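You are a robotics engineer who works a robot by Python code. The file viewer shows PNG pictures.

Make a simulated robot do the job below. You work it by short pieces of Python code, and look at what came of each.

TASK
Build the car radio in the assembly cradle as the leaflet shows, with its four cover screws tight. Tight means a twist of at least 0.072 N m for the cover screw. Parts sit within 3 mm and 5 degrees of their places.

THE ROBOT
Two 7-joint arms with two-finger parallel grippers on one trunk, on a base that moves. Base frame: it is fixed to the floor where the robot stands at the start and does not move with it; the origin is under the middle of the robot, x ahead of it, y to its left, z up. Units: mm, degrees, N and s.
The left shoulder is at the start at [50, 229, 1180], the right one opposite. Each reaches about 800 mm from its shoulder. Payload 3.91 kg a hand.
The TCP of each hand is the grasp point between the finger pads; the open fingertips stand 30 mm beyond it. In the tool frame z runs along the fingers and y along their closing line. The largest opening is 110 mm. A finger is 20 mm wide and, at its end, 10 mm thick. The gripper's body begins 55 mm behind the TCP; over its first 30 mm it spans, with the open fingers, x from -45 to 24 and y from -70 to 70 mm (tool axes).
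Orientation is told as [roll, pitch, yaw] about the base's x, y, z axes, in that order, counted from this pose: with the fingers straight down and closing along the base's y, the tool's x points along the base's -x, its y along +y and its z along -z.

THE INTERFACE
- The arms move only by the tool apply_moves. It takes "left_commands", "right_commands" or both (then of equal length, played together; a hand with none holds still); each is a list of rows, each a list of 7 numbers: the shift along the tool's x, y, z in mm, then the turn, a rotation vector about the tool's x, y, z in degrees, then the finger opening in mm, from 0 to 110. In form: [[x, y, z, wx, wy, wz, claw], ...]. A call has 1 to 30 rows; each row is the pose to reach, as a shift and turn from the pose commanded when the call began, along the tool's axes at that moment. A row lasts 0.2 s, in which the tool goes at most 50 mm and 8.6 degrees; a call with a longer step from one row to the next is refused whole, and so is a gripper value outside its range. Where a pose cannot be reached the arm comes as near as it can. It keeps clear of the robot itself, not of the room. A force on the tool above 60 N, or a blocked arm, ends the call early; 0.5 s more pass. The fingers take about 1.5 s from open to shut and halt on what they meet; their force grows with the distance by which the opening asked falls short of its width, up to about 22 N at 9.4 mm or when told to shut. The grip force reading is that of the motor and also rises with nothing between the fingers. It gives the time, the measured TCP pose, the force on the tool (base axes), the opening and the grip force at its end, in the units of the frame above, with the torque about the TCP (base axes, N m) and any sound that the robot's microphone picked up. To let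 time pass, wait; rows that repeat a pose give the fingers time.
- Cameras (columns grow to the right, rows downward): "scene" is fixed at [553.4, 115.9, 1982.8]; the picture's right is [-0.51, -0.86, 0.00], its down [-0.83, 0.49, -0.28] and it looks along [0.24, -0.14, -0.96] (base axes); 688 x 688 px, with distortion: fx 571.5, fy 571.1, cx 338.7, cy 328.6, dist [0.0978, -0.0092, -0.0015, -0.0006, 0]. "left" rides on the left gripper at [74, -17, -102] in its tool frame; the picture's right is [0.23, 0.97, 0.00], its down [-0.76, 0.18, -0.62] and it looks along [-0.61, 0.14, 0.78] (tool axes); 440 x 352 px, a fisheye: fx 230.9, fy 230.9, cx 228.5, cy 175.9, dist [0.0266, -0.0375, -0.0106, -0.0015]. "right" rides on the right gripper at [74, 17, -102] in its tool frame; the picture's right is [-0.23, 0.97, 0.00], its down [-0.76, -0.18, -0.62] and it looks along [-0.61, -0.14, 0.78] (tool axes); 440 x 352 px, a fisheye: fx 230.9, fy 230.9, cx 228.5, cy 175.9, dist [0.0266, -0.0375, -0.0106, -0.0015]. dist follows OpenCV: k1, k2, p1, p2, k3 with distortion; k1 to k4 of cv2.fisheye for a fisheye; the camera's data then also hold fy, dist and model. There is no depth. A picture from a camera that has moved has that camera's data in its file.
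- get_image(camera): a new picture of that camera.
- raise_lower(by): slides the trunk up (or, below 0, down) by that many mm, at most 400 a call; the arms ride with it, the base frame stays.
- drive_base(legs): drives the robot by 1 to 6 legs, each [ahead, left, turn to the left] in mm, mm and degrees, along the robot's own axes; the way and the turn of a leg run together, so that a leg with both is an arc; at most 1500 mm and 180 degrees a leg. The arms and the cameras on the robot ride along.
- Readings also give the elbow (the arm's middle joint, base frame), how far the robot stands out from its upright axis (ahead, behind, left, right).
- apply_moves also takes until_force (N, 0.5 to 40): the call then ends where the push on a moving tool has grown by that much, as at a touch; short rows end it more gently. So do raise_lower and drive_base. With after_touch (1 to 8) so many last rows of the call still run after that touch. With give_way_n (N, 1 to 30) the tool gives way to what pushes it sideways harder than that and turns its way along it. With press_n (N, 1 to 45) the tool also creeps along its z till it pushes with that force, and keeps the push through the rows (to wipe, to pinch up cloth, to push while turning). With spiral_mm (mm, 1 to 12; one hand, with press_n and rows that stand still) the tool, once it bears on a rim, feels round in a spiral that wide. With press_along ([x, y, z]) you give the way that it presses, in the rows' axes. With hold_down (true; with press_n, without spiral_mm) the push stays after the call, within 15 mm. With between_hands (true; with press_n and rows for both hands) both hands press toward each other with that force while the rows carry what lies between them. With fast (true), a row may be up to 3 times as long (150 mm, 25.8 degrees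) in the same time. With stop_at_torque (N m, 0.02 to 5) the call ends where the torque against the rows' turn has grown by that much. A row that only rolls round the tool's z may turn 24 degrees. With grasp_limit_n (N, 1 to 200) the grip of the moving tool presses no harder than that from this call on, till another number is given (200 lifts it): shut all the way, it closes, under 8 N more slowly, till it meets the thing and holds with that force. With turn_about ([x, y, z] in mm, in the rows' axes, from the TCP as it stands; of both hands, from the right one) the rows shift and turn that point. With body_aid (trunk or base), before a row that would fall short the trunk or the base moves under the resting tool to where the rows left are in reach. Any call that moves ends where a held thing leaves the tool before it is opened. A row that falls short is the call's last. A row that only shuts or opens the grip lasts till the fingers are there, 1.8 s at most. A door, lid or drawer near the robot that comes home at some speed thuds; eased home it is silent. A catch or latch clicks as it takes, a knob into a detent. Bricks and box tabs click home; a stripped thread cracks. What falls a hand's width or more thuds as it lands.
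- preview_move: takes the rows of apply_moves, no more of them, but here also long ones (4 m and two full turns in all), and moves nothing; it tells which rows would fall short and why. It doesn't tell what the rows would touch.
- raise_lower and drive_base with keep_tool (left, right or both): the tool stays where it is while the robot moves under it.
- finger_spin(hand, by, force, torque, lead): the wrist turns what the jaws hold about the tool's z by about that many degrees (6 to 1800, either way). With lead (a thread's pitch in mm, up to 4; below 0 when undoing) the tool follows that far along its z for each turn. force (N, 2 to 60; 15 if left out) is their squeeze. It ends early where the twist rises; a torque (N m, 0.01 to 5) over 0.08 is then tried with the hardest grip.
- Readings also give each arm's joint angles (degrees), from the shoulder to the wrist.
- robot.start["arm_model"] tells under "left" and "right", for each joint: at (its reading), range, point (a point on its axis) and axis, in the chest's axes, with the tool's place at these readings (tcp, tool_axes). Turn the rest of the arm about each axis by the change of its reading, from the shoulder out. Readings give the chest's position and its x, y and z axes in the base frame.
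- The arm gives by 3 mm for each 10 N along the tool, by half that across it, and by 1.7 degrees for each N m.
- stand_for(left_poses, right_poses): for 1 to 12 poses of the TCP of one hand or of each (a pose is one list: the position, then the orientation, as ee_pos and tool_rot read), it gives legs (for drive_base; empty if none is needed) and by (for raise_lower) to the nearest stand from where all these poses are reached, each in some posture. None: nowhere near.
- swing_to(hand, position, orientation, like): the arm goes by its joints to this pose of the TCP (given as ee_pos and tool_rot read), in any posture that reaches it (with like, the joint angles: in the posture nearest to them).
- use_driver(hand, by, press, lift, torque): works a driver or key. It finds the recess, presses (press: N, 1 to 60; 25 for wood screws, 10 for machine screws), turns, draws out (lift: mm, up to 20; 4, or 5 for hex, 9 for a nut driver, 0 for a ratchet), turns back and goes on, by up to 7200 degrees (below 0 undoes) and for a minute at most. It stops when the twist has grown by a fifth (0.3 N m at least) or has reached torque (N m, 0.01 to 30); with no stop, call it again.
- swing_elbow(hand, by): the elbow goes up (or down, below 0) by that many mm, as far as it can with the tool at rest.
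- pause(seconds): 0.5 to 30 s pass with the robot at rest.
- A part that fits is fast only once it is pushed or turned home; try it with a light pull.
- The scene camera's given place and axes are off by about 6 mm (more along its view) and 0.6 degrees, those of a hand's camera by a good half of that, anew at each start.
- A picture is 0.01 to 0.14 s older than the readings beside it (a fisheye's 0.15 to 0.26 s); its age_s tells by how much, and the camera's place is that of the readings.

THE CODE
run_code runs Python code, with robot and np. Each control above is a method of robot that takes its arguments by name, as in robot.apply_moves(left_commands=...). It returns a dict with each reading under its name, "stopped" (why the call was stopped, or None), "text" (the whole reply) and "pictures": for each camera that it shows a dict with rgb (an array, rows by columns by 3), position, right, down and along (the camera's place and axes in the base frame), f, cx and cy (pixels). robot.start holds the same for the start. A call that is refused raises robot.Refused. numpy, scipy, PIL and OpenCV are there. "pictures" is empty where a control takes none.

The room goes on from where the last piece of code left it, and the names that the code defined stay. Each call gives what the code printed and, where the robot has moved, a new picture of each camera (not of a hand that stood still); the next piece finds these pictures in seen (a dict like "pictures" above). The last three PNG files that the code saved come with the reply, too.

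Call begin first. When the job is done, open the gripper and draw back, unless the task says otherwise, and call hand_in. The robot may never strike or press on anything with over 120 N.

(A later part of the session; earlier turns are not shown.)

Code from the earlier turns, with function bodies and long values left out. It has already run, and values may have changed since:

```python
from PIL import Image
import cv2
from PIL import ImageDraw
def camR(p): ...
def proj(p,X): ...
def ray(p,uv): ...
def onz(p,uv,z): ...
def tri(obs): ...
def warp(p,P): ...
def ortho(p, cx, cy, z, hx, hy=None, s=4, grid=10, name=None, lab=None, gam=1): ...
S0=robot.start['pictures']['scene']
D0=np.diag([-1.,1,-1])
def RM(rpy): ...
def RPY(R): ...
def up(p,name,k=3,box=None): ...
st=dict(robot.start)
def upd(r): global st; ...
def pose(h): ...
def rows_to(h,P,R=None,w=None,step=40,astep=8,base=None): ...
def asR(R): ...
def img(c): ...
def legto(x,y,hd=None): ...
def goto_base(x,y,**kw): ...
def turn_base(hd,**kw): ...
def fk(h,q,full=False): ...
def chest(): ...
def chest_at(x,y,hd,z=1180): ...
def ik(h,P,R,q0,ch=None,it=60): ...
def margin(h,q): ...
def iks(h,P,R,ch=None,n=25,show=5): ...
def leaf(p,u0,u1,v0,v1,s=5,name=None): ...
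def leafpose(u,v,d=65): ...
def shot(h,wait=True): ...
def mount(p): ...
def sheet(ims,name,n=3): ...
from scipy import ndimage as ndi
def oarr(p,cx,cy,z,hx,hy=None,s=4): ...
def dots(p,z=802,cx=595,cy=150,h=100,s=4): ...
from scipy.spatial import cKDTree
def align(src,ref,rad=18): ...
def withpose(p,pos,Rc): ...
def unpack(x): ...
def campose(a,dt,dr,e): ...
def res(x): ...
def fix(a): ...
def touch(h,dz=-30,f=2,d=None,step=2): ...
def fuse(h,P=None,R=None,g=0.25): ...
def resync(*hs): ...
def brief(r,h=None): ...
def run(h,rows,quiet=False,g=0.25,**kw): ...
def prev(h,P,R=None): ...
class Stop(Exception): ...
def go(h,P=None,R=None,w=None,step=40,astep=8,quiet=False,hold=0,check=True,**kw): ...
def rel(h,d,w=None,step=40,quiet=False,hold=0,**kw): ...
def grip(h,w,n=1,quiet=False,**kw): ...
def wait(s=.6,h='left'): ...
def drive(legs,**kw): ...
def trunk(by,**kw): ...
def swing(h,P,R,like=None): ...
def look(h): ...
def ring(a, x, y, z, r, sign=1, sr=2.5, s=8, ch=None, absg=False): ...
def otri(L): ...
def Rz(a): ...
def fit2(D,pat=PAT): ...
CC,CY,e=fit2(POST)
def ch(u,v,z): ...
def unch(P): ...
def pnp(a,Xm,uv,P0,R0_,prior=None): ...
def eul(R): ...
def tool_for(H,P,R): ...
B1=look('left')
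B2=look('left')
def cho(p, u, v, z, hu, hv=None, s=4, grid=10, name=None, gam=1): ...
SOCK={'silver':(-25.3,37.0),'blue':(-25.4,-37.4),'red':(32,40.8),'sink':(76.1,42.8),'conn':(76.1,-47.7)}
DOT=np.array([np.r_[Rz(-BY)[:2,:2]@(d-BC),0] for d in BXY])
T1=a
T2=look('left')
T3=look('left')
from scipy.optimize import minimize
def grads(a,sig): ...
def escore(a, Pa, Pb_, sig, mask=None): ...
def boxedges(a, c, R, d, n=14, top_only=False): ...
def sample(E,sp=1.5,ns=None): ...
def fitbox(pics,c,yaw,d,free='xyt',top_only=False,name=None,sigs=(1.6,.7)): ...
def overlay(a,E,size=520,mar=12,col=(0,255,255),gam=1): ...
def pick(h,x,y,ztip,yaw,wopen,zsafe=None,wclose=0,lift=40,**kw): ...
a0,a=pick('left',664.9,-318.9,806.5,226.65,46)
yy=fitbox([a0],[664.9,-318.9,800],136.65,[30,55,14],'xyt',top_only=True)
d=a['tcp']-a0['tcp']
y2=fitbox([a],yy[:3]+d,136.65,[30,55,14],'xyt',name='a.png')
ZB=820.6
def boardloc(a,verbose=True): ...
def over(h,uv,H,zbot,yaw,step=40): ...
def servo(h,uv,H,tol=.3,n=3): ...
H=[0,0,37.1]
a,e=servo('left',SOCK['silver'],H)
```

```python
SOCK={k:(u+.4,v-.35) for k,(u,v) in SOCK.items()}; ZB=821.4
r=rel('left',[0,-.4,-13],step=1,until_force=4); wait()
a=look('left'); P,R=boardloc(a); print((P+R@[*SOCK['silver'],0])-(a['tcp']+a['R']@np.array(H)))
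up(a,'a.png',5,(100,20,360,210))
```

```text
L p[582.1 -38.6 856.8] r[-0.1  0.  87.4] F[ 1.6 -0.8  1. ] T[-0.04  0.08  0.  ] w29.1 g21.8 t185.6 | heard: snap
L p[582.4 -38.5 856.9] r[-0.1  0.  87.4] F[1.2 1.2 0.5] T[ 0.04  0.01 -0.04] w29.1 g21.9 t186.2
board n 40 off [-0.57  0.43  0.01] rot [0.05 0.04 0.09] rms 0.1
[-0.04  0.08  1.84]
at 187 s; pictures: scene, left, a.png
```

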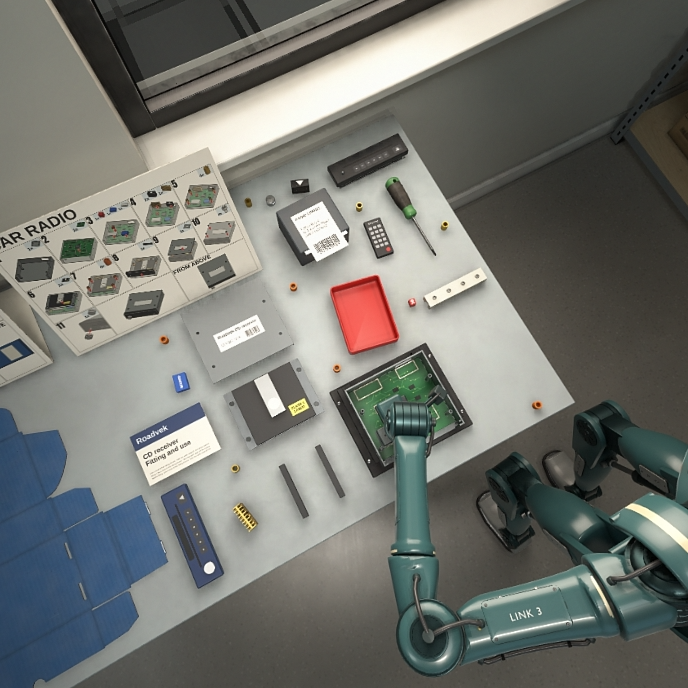

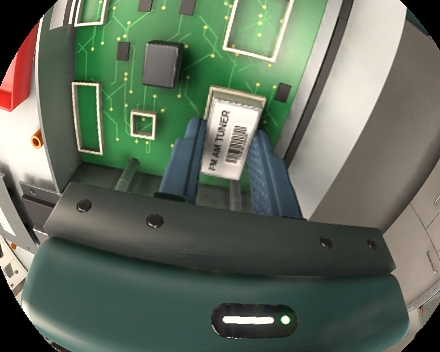

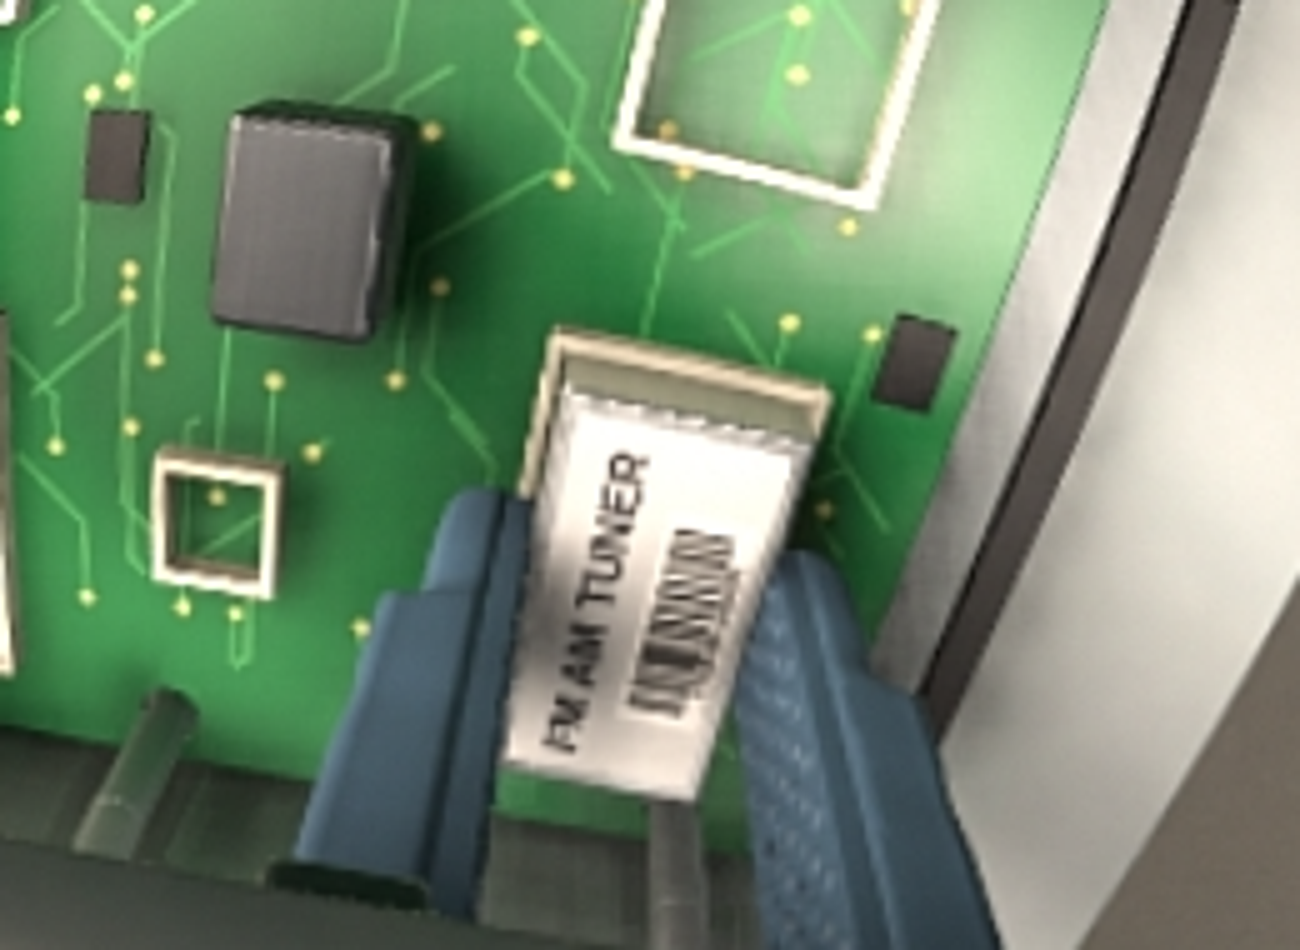

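```python
rel('left',[0,0,-4],step=1,until_force=8); wait()
grip('left',40); rel('left',[0,0,75],step=25)
go('left',[700,-200,930],[0,0,60],w=70,quiet=True)
print(prev('left',[800,-222,870],[0,0,0]))
print(onz(S0,(412,302),810))
```

```text
L p[582.3 -38.6 856.9] r[-0.2  0.  87.4] F[ 2.3 -0.1  8.9] T[-0.02  0.05  0.02] w29.1 g21.9 t187.6
L p[582.2 -38.6 856.9] r[-0.2  0.  87.4] F[ 0.9 -0.5  9. ] T[0.   0.13 0.02] w29.1 g21.8 t188.2
L p[582.1 -38.6 856.9] r[-0.1  0.  87.4] F[ 0.1 -0.1  0.1] T[-0.01 -0.01 -0.01] w39.9 g0.1 t189.2
L p[581.1 -39.3 927.2] r[-0.2  0.  87.4] F[ 0.1 -0.6 -1.3] T[0.03 0.01 0.02] w39.9 g0.1 t190.2
every row is in reach
[ 813.17 -221.67  810.  ]
at 192 s; pictures: scene, left
```

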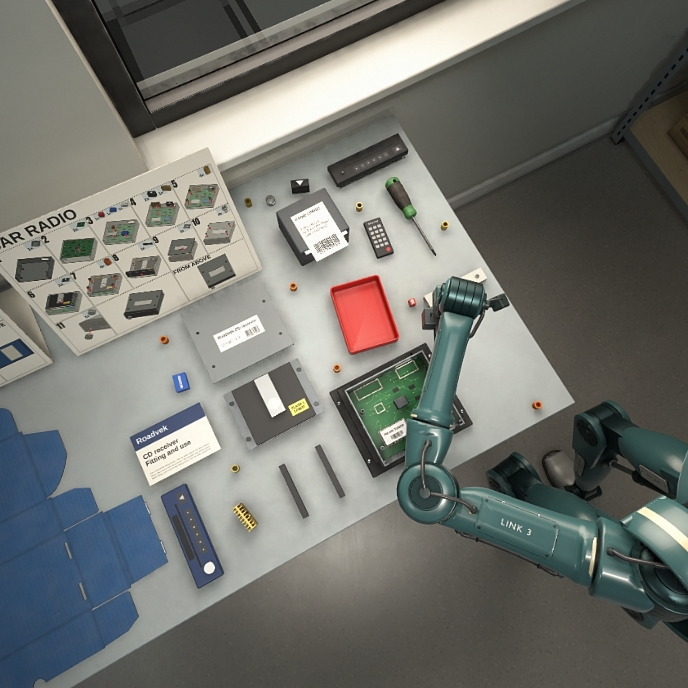

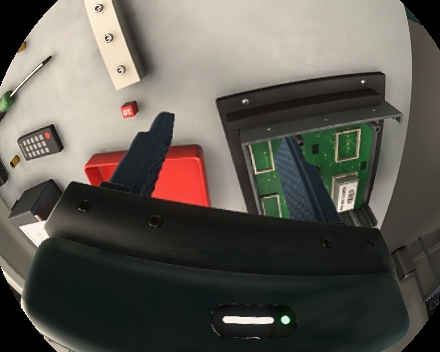

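```python
go('left',[795,-218,885],[0,0,0]); T1=look('left'); print(st['left_joint angles'],st['chest position'])
go('left',[795,-218,885],[0,0,80]); T2=look('left')
sheet([ortho(a,800,-218,814,50,s=7,grid=10) for a in (T1,T2)],'a.png',2)
```

```text
L p[ 795.8 -219.6  884.2] r[ 0.1  0.1 -0.4] F[ 0.4 -0.5 -0.7] T[-0.02  0.01  0.03] w70.1 g0.1 t193.7
[74.7, 25.8, -77.5, 57.5, -104.9, 87.6, -149.3] [197.7, -426.3, 1164.9]
L p[ 794.7 -217.4  884. ] r[ 0.2  0.1 79.9] F[-0.3  0.7  0.5] T[0.03 0.04 0.01] w70.1 g0.0 t196.7
at 197 s; pictures: scene, left, a.png
```

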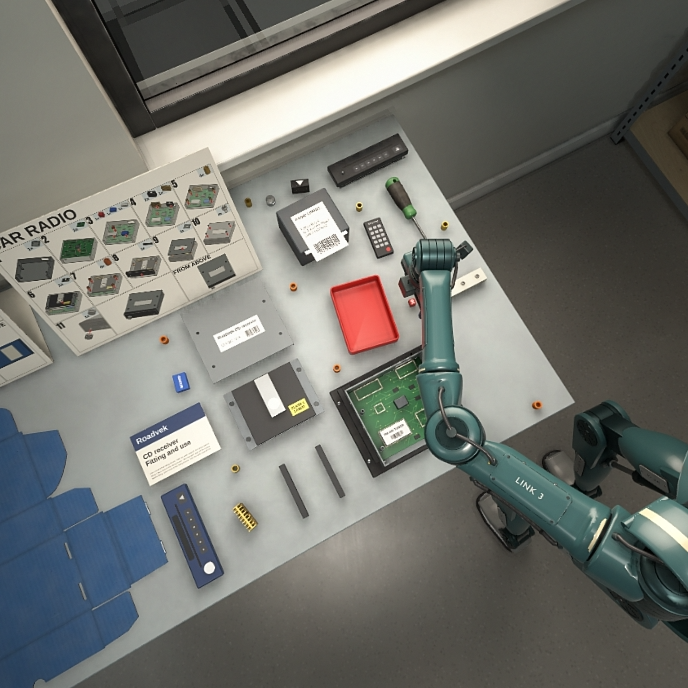

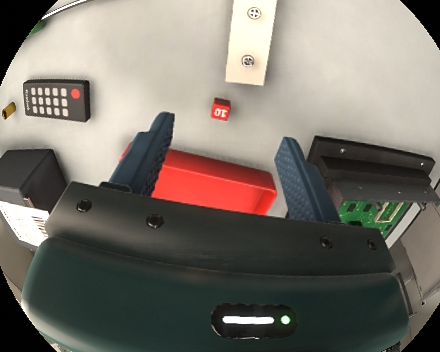

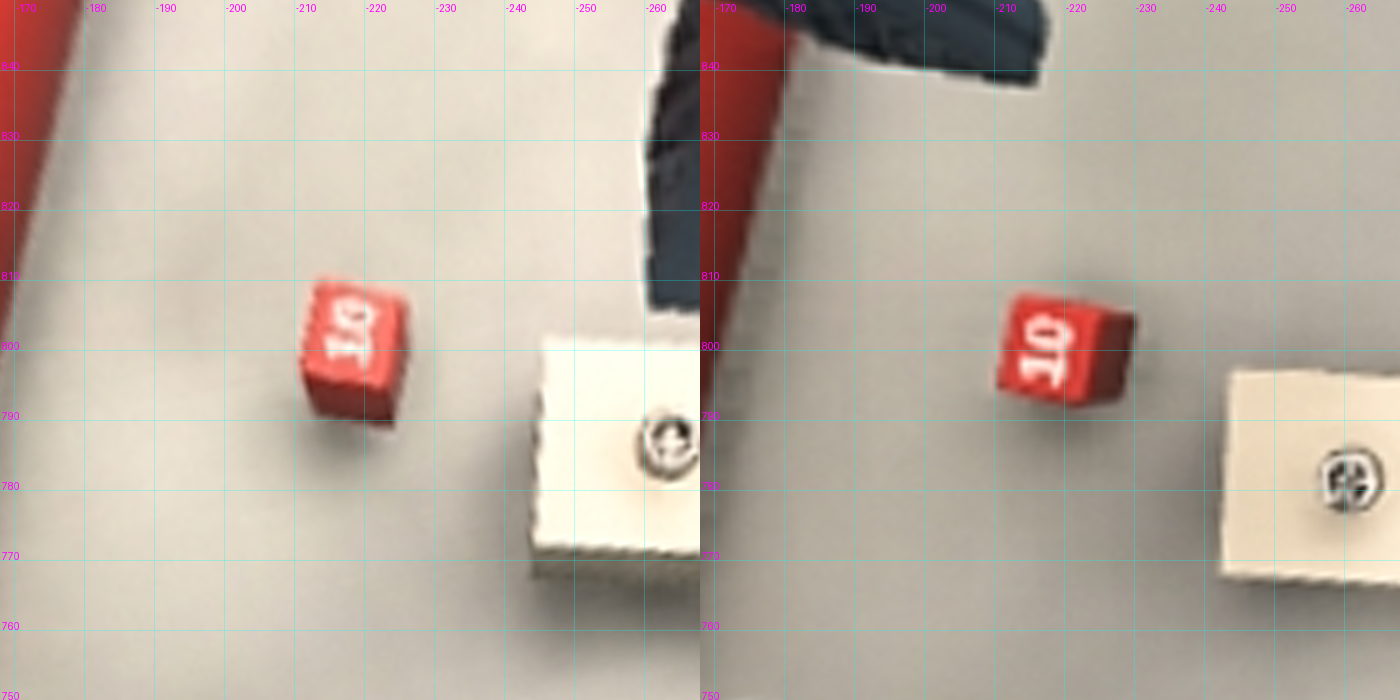

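```python
y=fitbox([T1,T2],[801,-218,800],79,[14,14,15],'xytlwh',name='a.png')
a0,a=pick('left',y[0],y[1],807,y[3],30)
yy=fitbox([a0],y[:3],y[3],y[4:],'xy',name='b.png',sigs=(.7,))
print(a0['R'].T@(yy[:3]-a0['tcp']))
```

```text
box [ 800.73 -218.41  800.     76.86   12.64   11.92   15.21]
L p[ 800.2 -219.7  836.7] r[ 0.2  0.  77. ] F[-0.8  0.6 -0.1] T[0.01 0.01 0.  ] w30.3 g0.1 t200.3
L p[ 800.2 -219.7  836.5] r[ 0.2  0.  77. ] F[-0.6 -0.5 -0.6] T[ 0.    0.01 -0.01] w13.1 g21.9 t201.0
L p[ 801.3 -218.   876.8] r[ 0.2  0.  77. ] F[ 0.6  0.  -0.5] T[-0.03 -0.02  0.01] w13.1 g21.9 t203.1
box [ 799.46 -218.48  800.     76.86   12.64   11.92   15.21]
[-0.7   0.97 37.1 ]
at 204 s; pictures: scene, left, a.png, b.png
```

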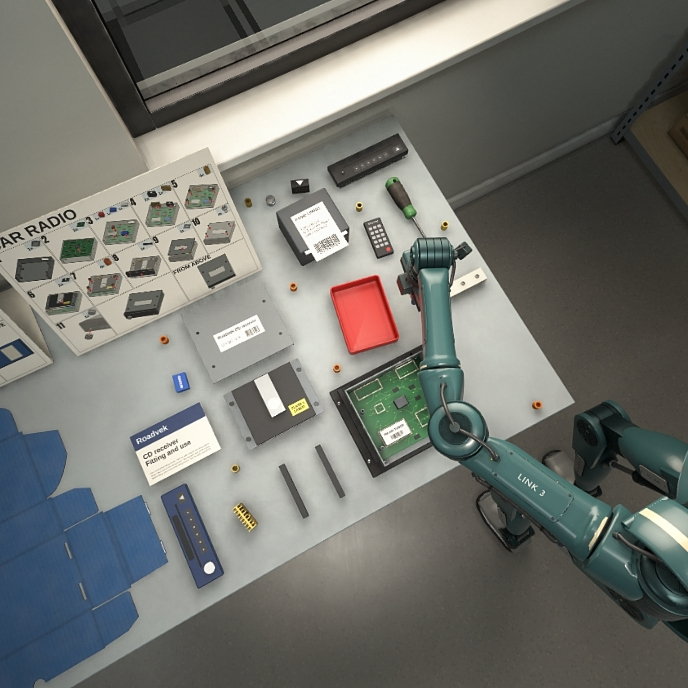

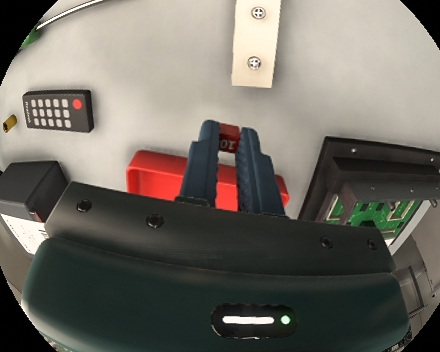

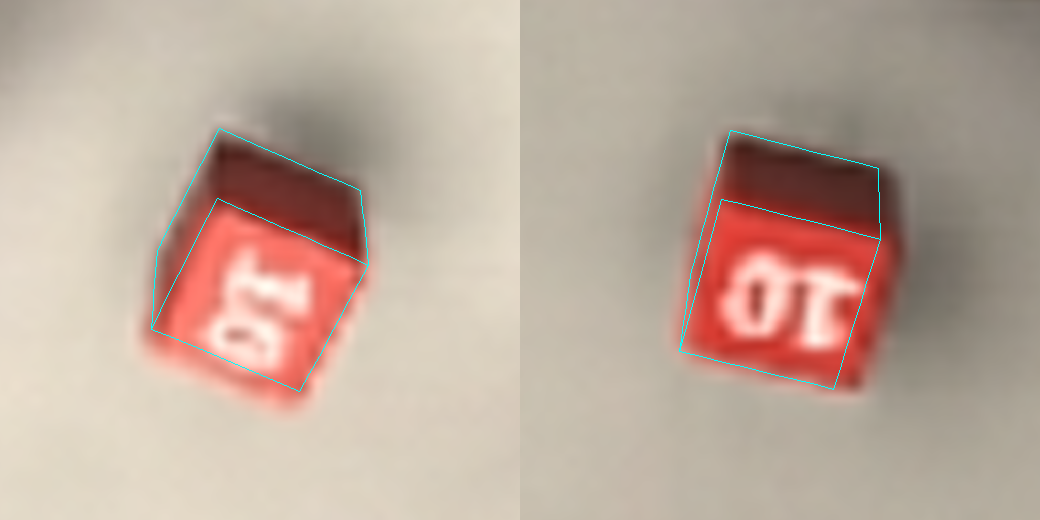

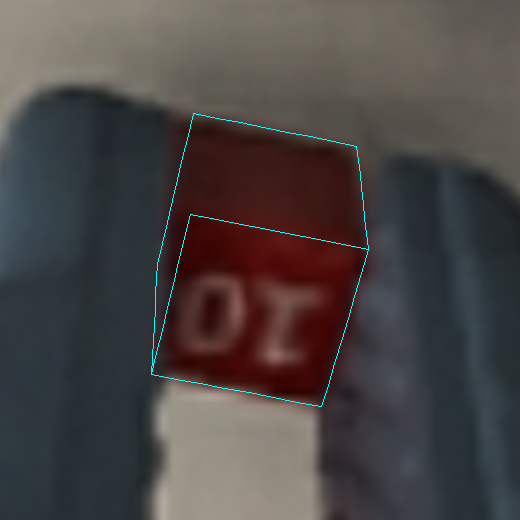

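```python
def toolpic(a):
    Ru=a['R']@D0; q=withpose(a,Ru.T@(a['position']-a['tcp']),camR(a)@Ru); return q
def inhand(a,d,zoff,free='x',x0=0,name='b.png',**k):
    y=fitbox([toolpic(a)],[x0,0,-zoff],0,d,free,name=name,**k); return [-y[0],y[1],-y[2]]
H=inhand(a,[14,14,14],37.0,x0=.5,sigs=(.8,)); print(H)
rel('left',[0,0,55],quiet=True)
over('left',SOCK['red'],H,890,CY); over('left',SOCK['red'],H,831,CY,step=10)
a,e=servo('left',SOCK['red'],H); up(a,'a.png',7,(150,50,310,180))
```

```text
box [  1.39   0.   -37.     0.    14.    14.    14.  ]
[np.float64(-1.3924999999999998), np.float64(0.0), np.float64(37.0)]
board n 45 off [-0.56  0.07  1.61] rot [-0.06 -0.05  0.07] rms 0.17
err [-1.59 -0.32 -9.45]
board n 46 off [-0.17 -0.77  0.08] rot [-0.04 -0.05  0.09] rms 0.19
err [-0.26  0.1  -9.4 ]
at 210 s; pictures: scene, left, b.png, a.png
```

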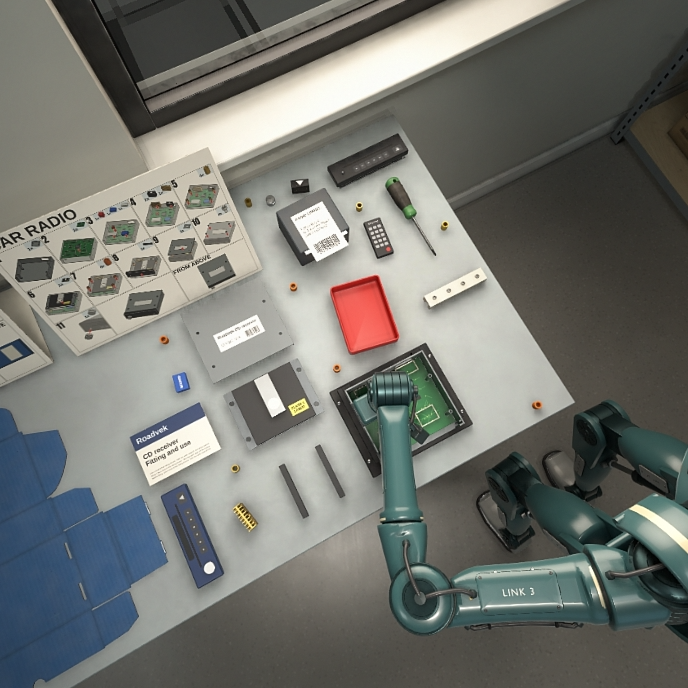

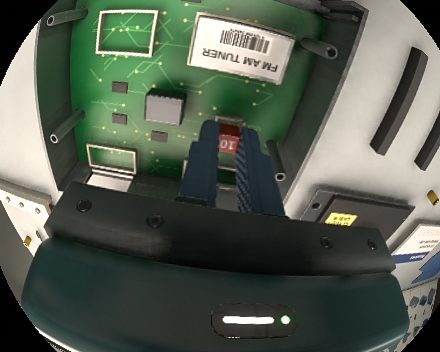

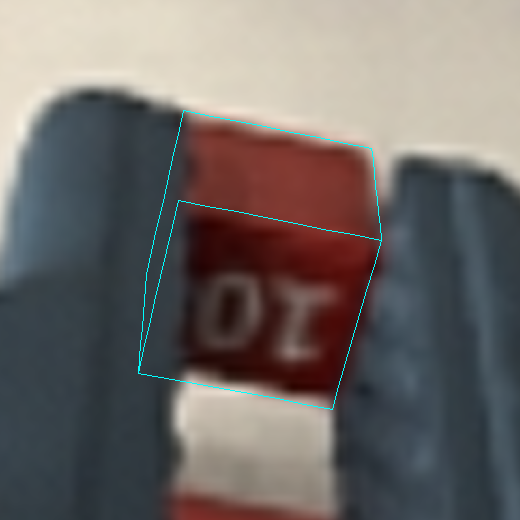

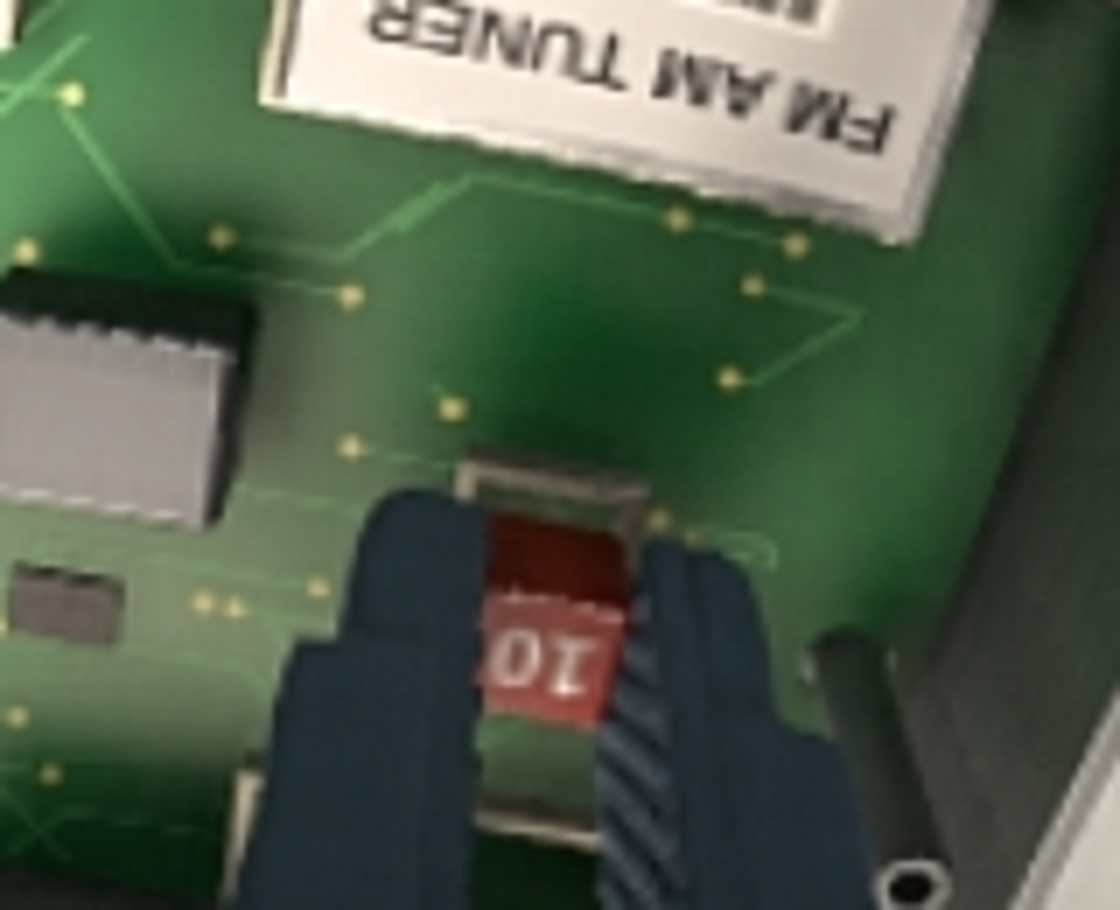

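```python
def seat(h,uv,H,dz=-13,f=5):
    r=rel(h,[0,0,dz],step=1,until_force=f); wait()
    a=look(h); P,R=boardloc(a); e=(P+R@[*uv,0])-(a['tcp']+a['R']@np.array(H)); print('left to go',e,'snap' in r['text'])
    up(a,'a.png',6,(130,40,330,190)); return r,e
r,e=seat('left',SOCK['red'],H)
```

```text
L p[638.3 -36.4 857.1] r[ 0.1 -0.2 -2.9] F[2.8 0.3 1.5] T[-0.05 -0.04  0.  ] w13.1 g21.7 t213.3 | heard: snap / stopped in row 13 (left hand): the force on the tool changed by as much as was asked
L p[638.3 -36.4 857.1] r[ 0.2 -0.2 -2.9] F[ 0.9  0.3 -0.1] T[ 0.01 -0.02  0.03] w13.1 g21.4 t213.9
board n 46 off [-1.55  0.97  0.18] rot [-0.04 -0.    0.13] rms 0.22
left to go [-1.03  0.3   1.02] True
at 214 s; pictures: scene, left, a.png
```

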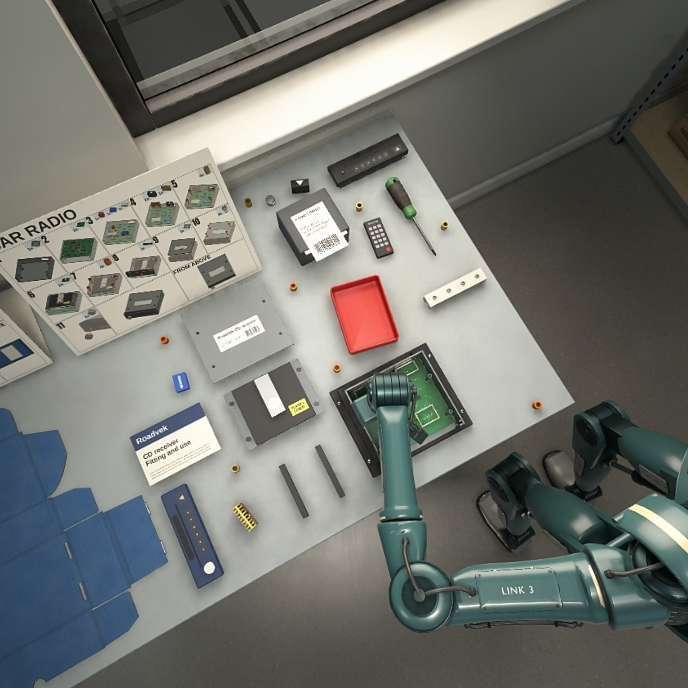

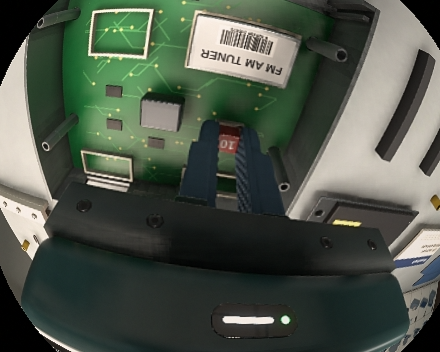

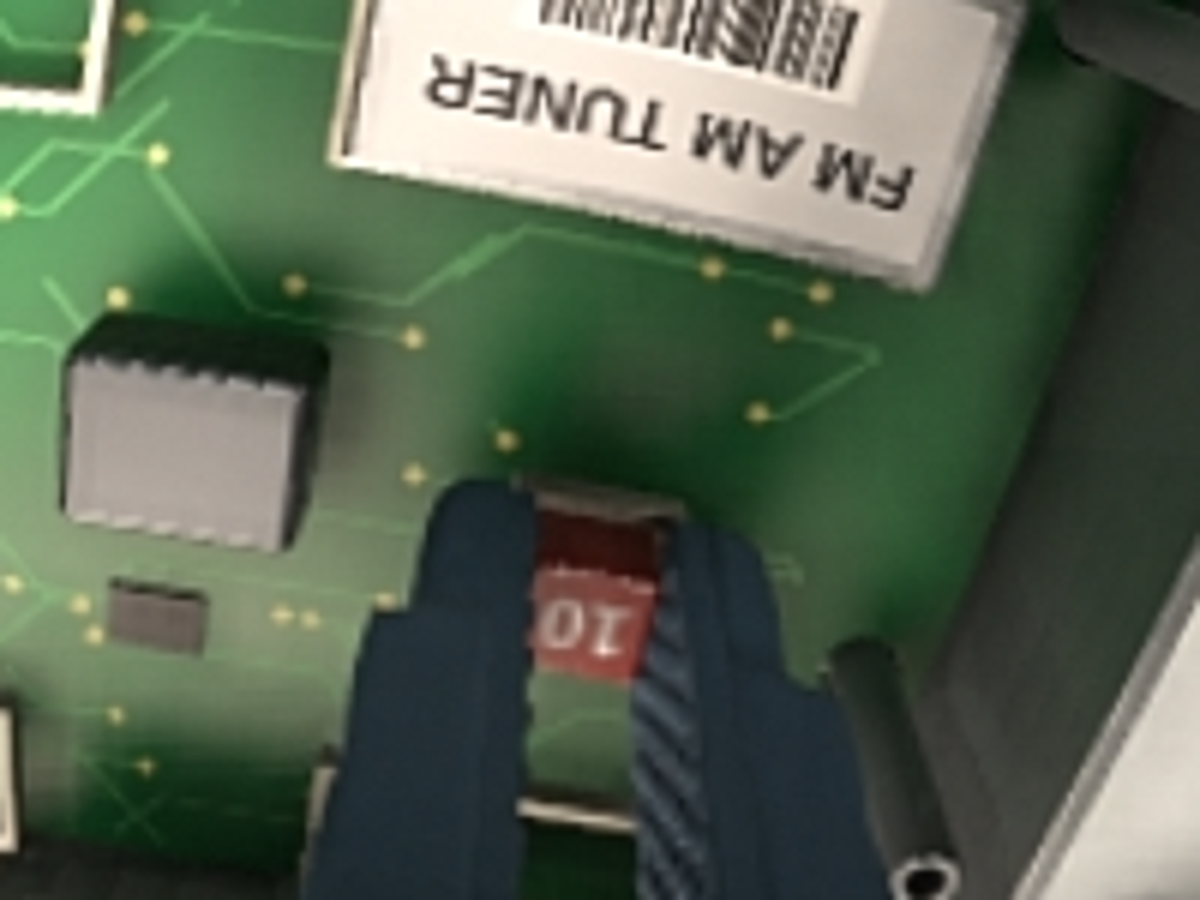

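```python
rel('left',[0,0,-3],step=1,until_force=7); grip('left',24); rel('left',[0,0,75],step=25,quiet=True)
go('left',[610,-200,1000],[0,0,0],w=70,quiet=True)
goto_base(170,140); turn_base(-60); goto_base(222,140)
print(onz(S0,(180.5,382),812),st['left_joint angles'])
print(prev('left',[760,50,960],[0,0,0]))
```

```text
L p[637.8 -36.5 857.1] r[ 0.1 -0.3 -2.9] F[ 0.9 -0.2  6.3] T[-0.06  0.03  0.01] w13.1 g22.0 t215.2
L p[637.8 -36.5 856.9] r[ 0.1 -0.1 -2.9] F[-0.4  0.2  0.7] T[0.04 0.03 0.01] w24.3 g0.1 t216.2
base [168.0, 136.7, -0.2] L [581.7, 363.9, 1000.2] R [519.3, -90.4, 1058.4] 
base [173.9, 134.8, -60.3] L [572.5, -107.9, 998.8] R [147.8, -280.4, 1057.8] 
base [216.1, 136.1, -60.4] L [619.8, -102.1, 999.1] R [194.9, -275.6, 1058.4] 
[908.96 283.93 812.  ] [76.7, 54.3, -68.3, 115.0, -92.5, 102.8, -120.9]
every row is in reach
at 229 s; pictures: scene, right, left
```

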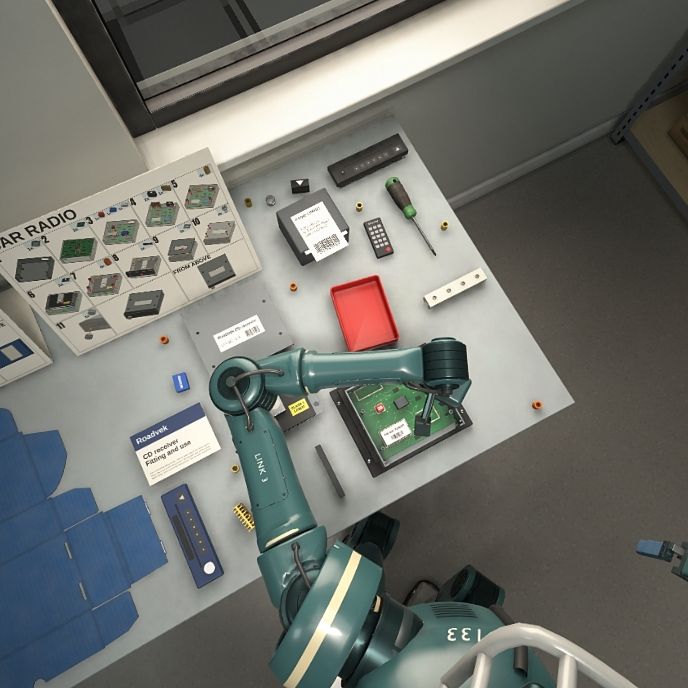

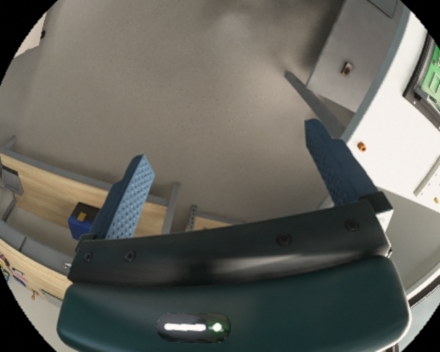

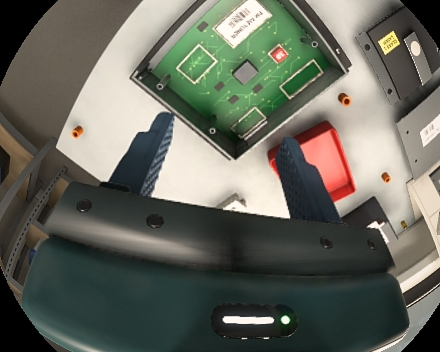

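```python
go('left',[760,50,960],[0,0,0],quiet=True)
go('left',[897,284,885],[0,0,0]); T1=look('left'); print(st['left_joint angles'],st['chest position'])
go('left',[897,284,885],[0,0,80]); T2=look('left')
sheet([ortho(a,897,284,813,40,s=7,grid=10) for a in (T1,T2)],'a.png',2)
```

```text
L p[897.9 284.4 885.1] r[-0.3  0.1 -0.2] F[ 0.4  0.1 -0.3] T[ 0.01 -0.04  0.02] w70.3 g0.1 t232.7
[60.7, 109.9, -89.0, 87.2, -77.9, 64.1, -145.2] [218.1, 140.2, 1160.4]
L p[897.6 283.5 884. ] r[ 0.  -0.1 80. ] F[-0.9  0.   0.4] T[-0.02 -0.02  0.01] w70.3 g0.1 t235.8
at 236 s; pictures: scene, left, a.png
```

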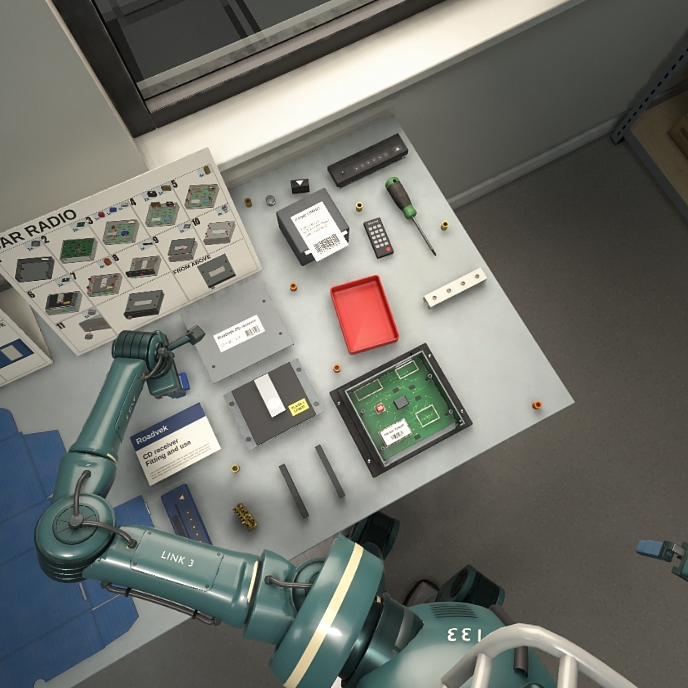

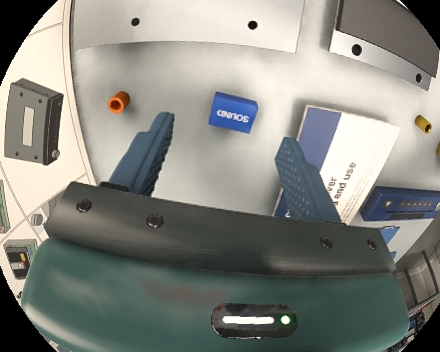

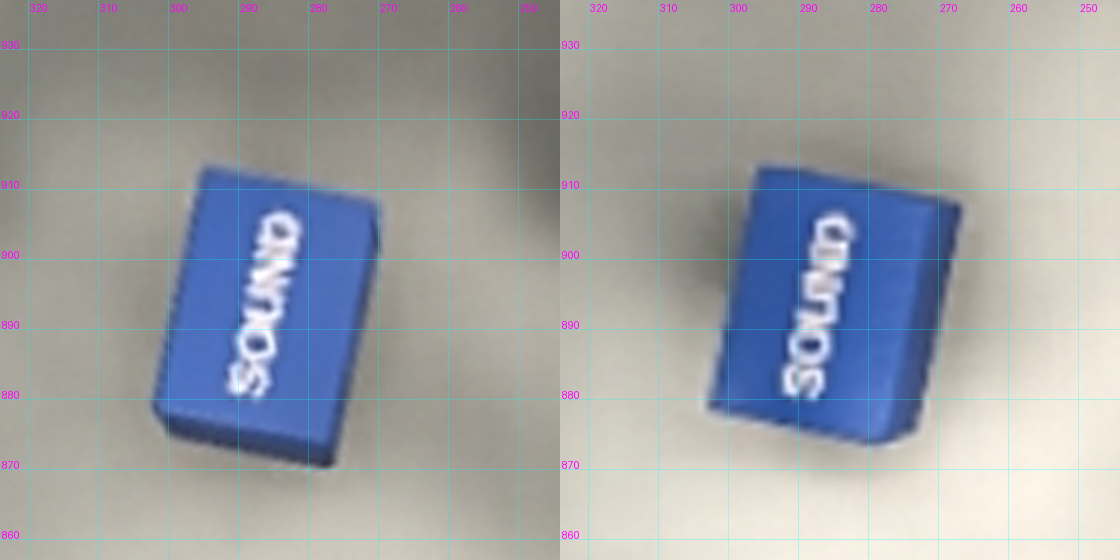

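```python
y=fitbox([T1,T2],[893.5,286.5,800],78.5,[26,36,14],'xyt',name='a.png')
a0,a=pick('left',y[0],y[1],807,y[3]+90,42)
H=inhand(a,[36,26,14],37.0,x0=0,sigs=(1,.7)); print(H)
rel('left',[0,0,55],quiet=True); go('left',[760,60,935],[0,0,120],quiet=True)
over('left',SOCK['blue'],H,890,CY+90); over('left',SOCK['blue'],H,831,CY+90,step=10)
a,e=servo('left',SOCK['blue'],H); up(a,'c.png',7,(150,50,310,180))
```

```text
box [893.44 286.25 800.    78.14  26.    36.    14.  ]
L p[892.9 287.1 837.1] r[  0.1  -0.2 168. ] F[-0.3 -1.1  0.2] T[ 0.01 -0.04  0.01] w42.3 g0.1 t241.5
L p[892.7 286.9 837.1] r[ -0.3  -0.1 168.4] F[0.3 0.4 0.2] T[-0.05 -0.02  0.04] w25.0 g22.0 t242.2
L p[894.  286.6 877.9] r[ -0.2  -0.1 168.4] F[0.6 0.1 0.8] T[-0.03  0.02 -0.02] w25.0 g21.9 t244.5
box [  1.   0. -37.   0.  36.  26.  14.]
[np.float64(-0.9996874999999998), np.float64(0.0), np.float64(37.0)]
board n 25 off [-0.57 -0.21  0.02] rot [0.09 0.03 0.16] rms 0.1
err [-0.76 -0.53 -9.18]
board n 26 off [-1.23  0.03  0.43] rot [ 0.02 -0.07  0.18] rms 0.09
err [-0.35  0.25 -9.06]
board n 26 off [-0.72  0.15  0.13] rot [ 0.01 -0.04  0.17] rms 0.1
err [ 0.58 -0.21 -9.1 ]
at 254 s; pictures: scene, left, a.png, b.png, c.png
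```

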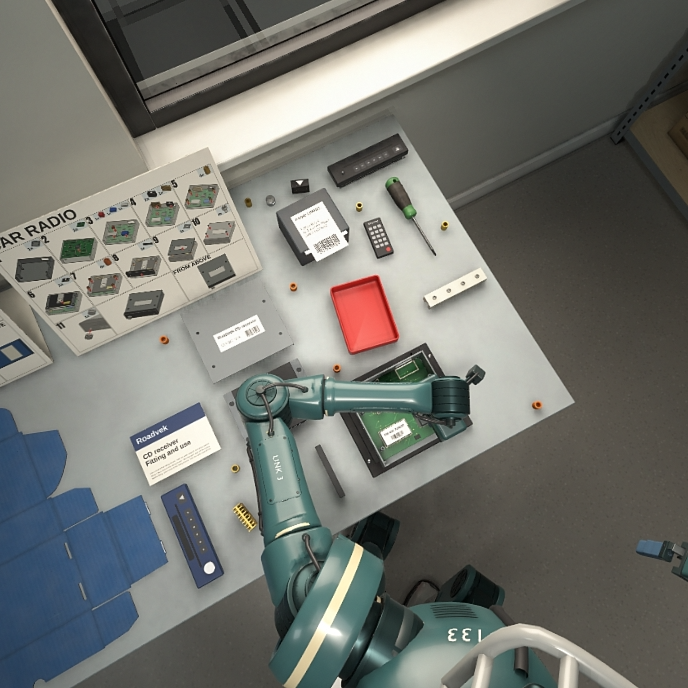

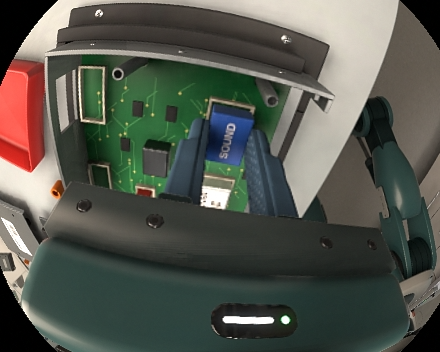

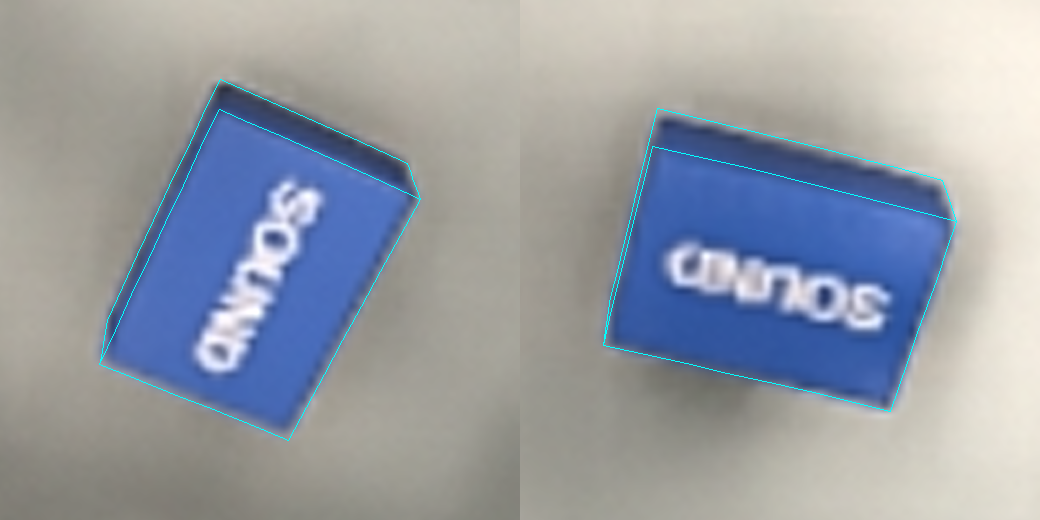

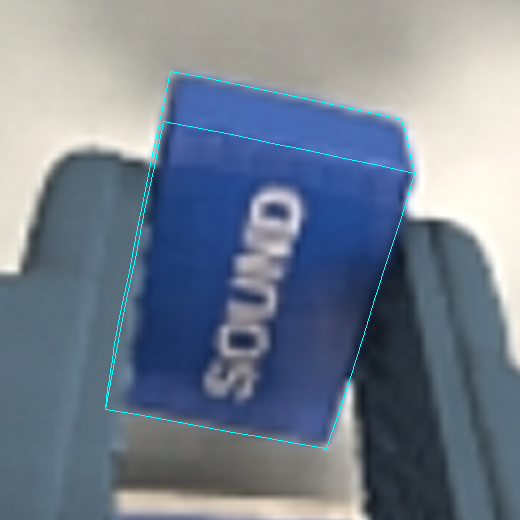

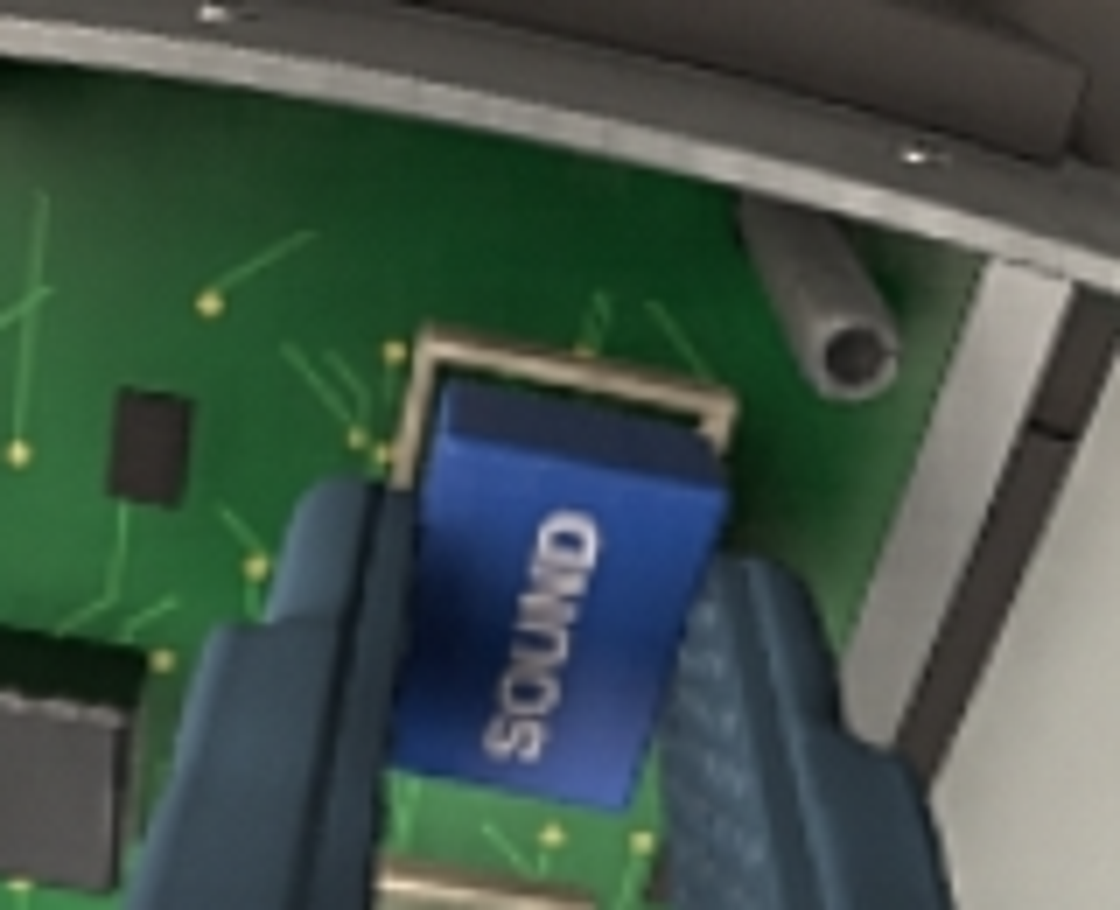

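```python
rel('left',[.45,.3,0],quiet=True)
r,e=seat('left',SOCK['blue'],H)
if 'snap' in r['text']:
    rel('left',[0,0,-3],step=1,until_force=7); grip('left',36); rel('left',[0,0,75],step=25,quiet=True)
```

```text
L p[ 578.3 -114.   859.3] r[ 0.1  0.  87.3] F[ 0.5 -0.2  0.2] T[ 0.03 -0.03  0.  ] w25.0 g22.4 t256.7 | heard: snap / stopped in row 12 (left hand): the force on the tool changed by as much as was asked
L p[ 578.3 -114.   859.3] r[ 0.1  0.  87.3] F[ 0.4 -1.1  0.7] T[0.04 0.   0.03] w25.0 g21.8 t257.3
board n 24 off [-1.26 -0.57  0.01] rot [-0.01  0.03  0.12] rms 0.07
left to go [-0.05 -0.47 -1.31] True
L p[ 578.3 -114.   859.3] r[ 0.   0.  87.3] F[-0.1  1.   7.6] T[ 0.16 -0.01  0.02] w25.0 g21.8 t258.8
L p[ 578.2 -113.9  859.3] r[ 0.   0.  87.3] F[ 0.2 -0.3 -0.3] T[-0.01 -0.02  0.01] w35.9 g0.0 t259.8
at 261 s; pictures: scene, left, a.png
```

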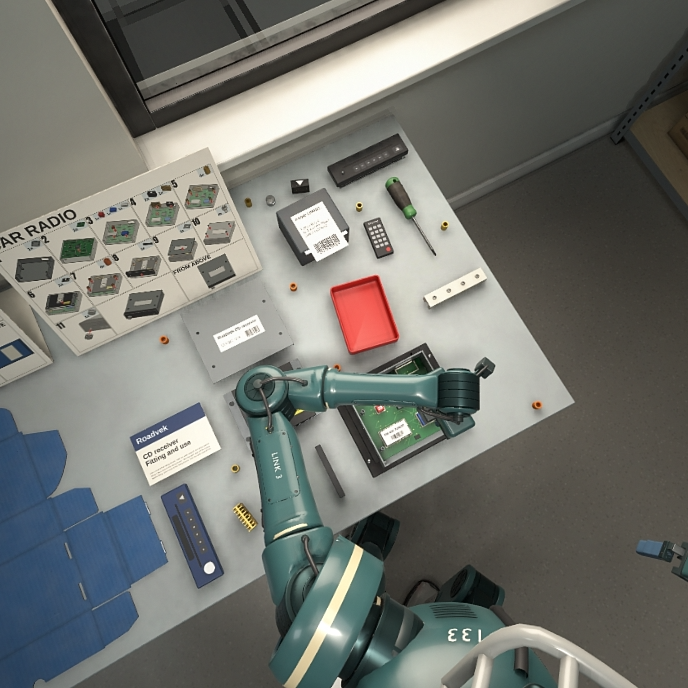

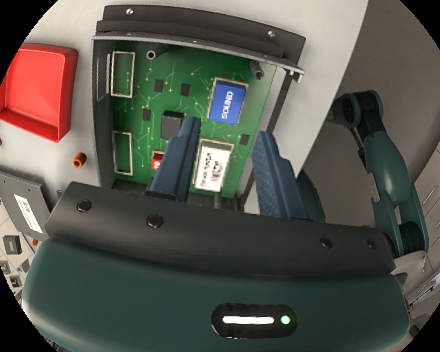

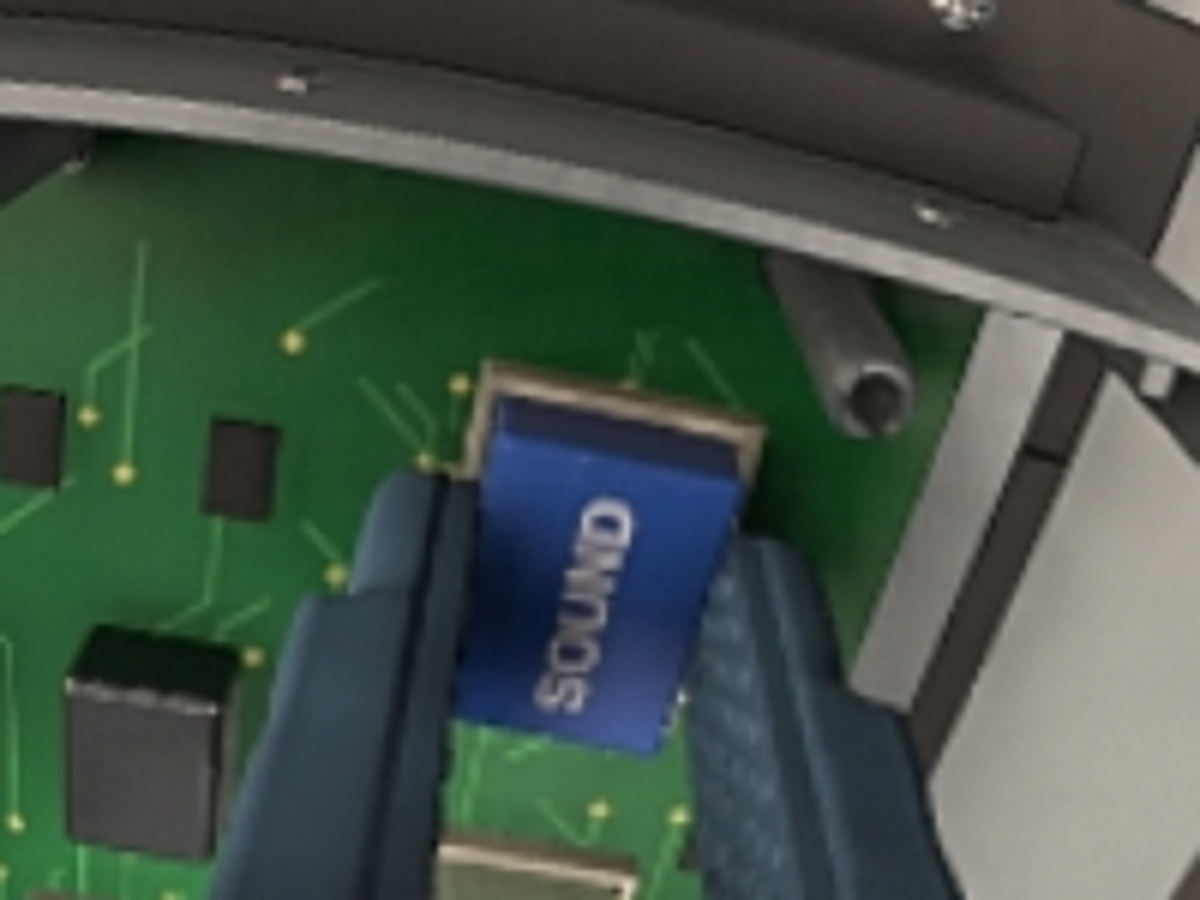

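```python
go('left',[600,-110,1000],[0,0,20],w=90,quiet=True); go('left',[600,-110,1000],[0,0,-55],quiet=True)
goto_base(165,60); turn_base(0); goto_base(190,-110)
print(onz(S0,(245,516),825))
go('left',[600,290,895],[0,0,0]); T1=look('left'); print(st['left_joint angles'],st['chest position'])
go('left',[600,290,895],[0,0,100]); T2=look('left')
go('left',[600,290,895],[0,0,190]); T3=look('left')
sheet([ortho(a,600,290,828,40,s=7,grid=10) for a in (T1,T2,T3)],'a.png',3)
```

```text
base [169.2, 64.5, -60.4] L [549.6, -185.3, 1000.5] R [143.1, -351.1, 1057.8] 
base [169.5, 65.5, -0.3] L [575.1, 272.5, 1000.4] R [515.7, -161.9, 1058.9] 
base [187.6, -106.8, -0.5] L [595.5, 95.8, 998.8] R [535.9, -335.4, 1059.4] 
[609.35 290.11 825.  ]
L p[600.  291.9 894.2] r[-0.1  0.2  0.3] F[ 0.1 -0.4 -0.7] T[0.02 0.01 0.  ] w90.1 g0.1 t274.4
[62.9, 75.4, -72.8, 103.6, -98.6, 82.7, -151.8] [187.9, -110.6, 1165.6]
L p[600.3 289.6 897.2] r[  0.1   0.  100.1] F[0.1 0.1 0.4] T[ 0.04  0.   -0.03] w90.1 g0.1 t277.8
L p[599.7 289.6 896.5] r[   0.1    0.  -170. ] F[0.1 0.4 0.2] T[-0.01 -0.03  0.  ] w90.1 g0.0 t281.0
at 281 s; pictures: scene, right, left, a.png
```

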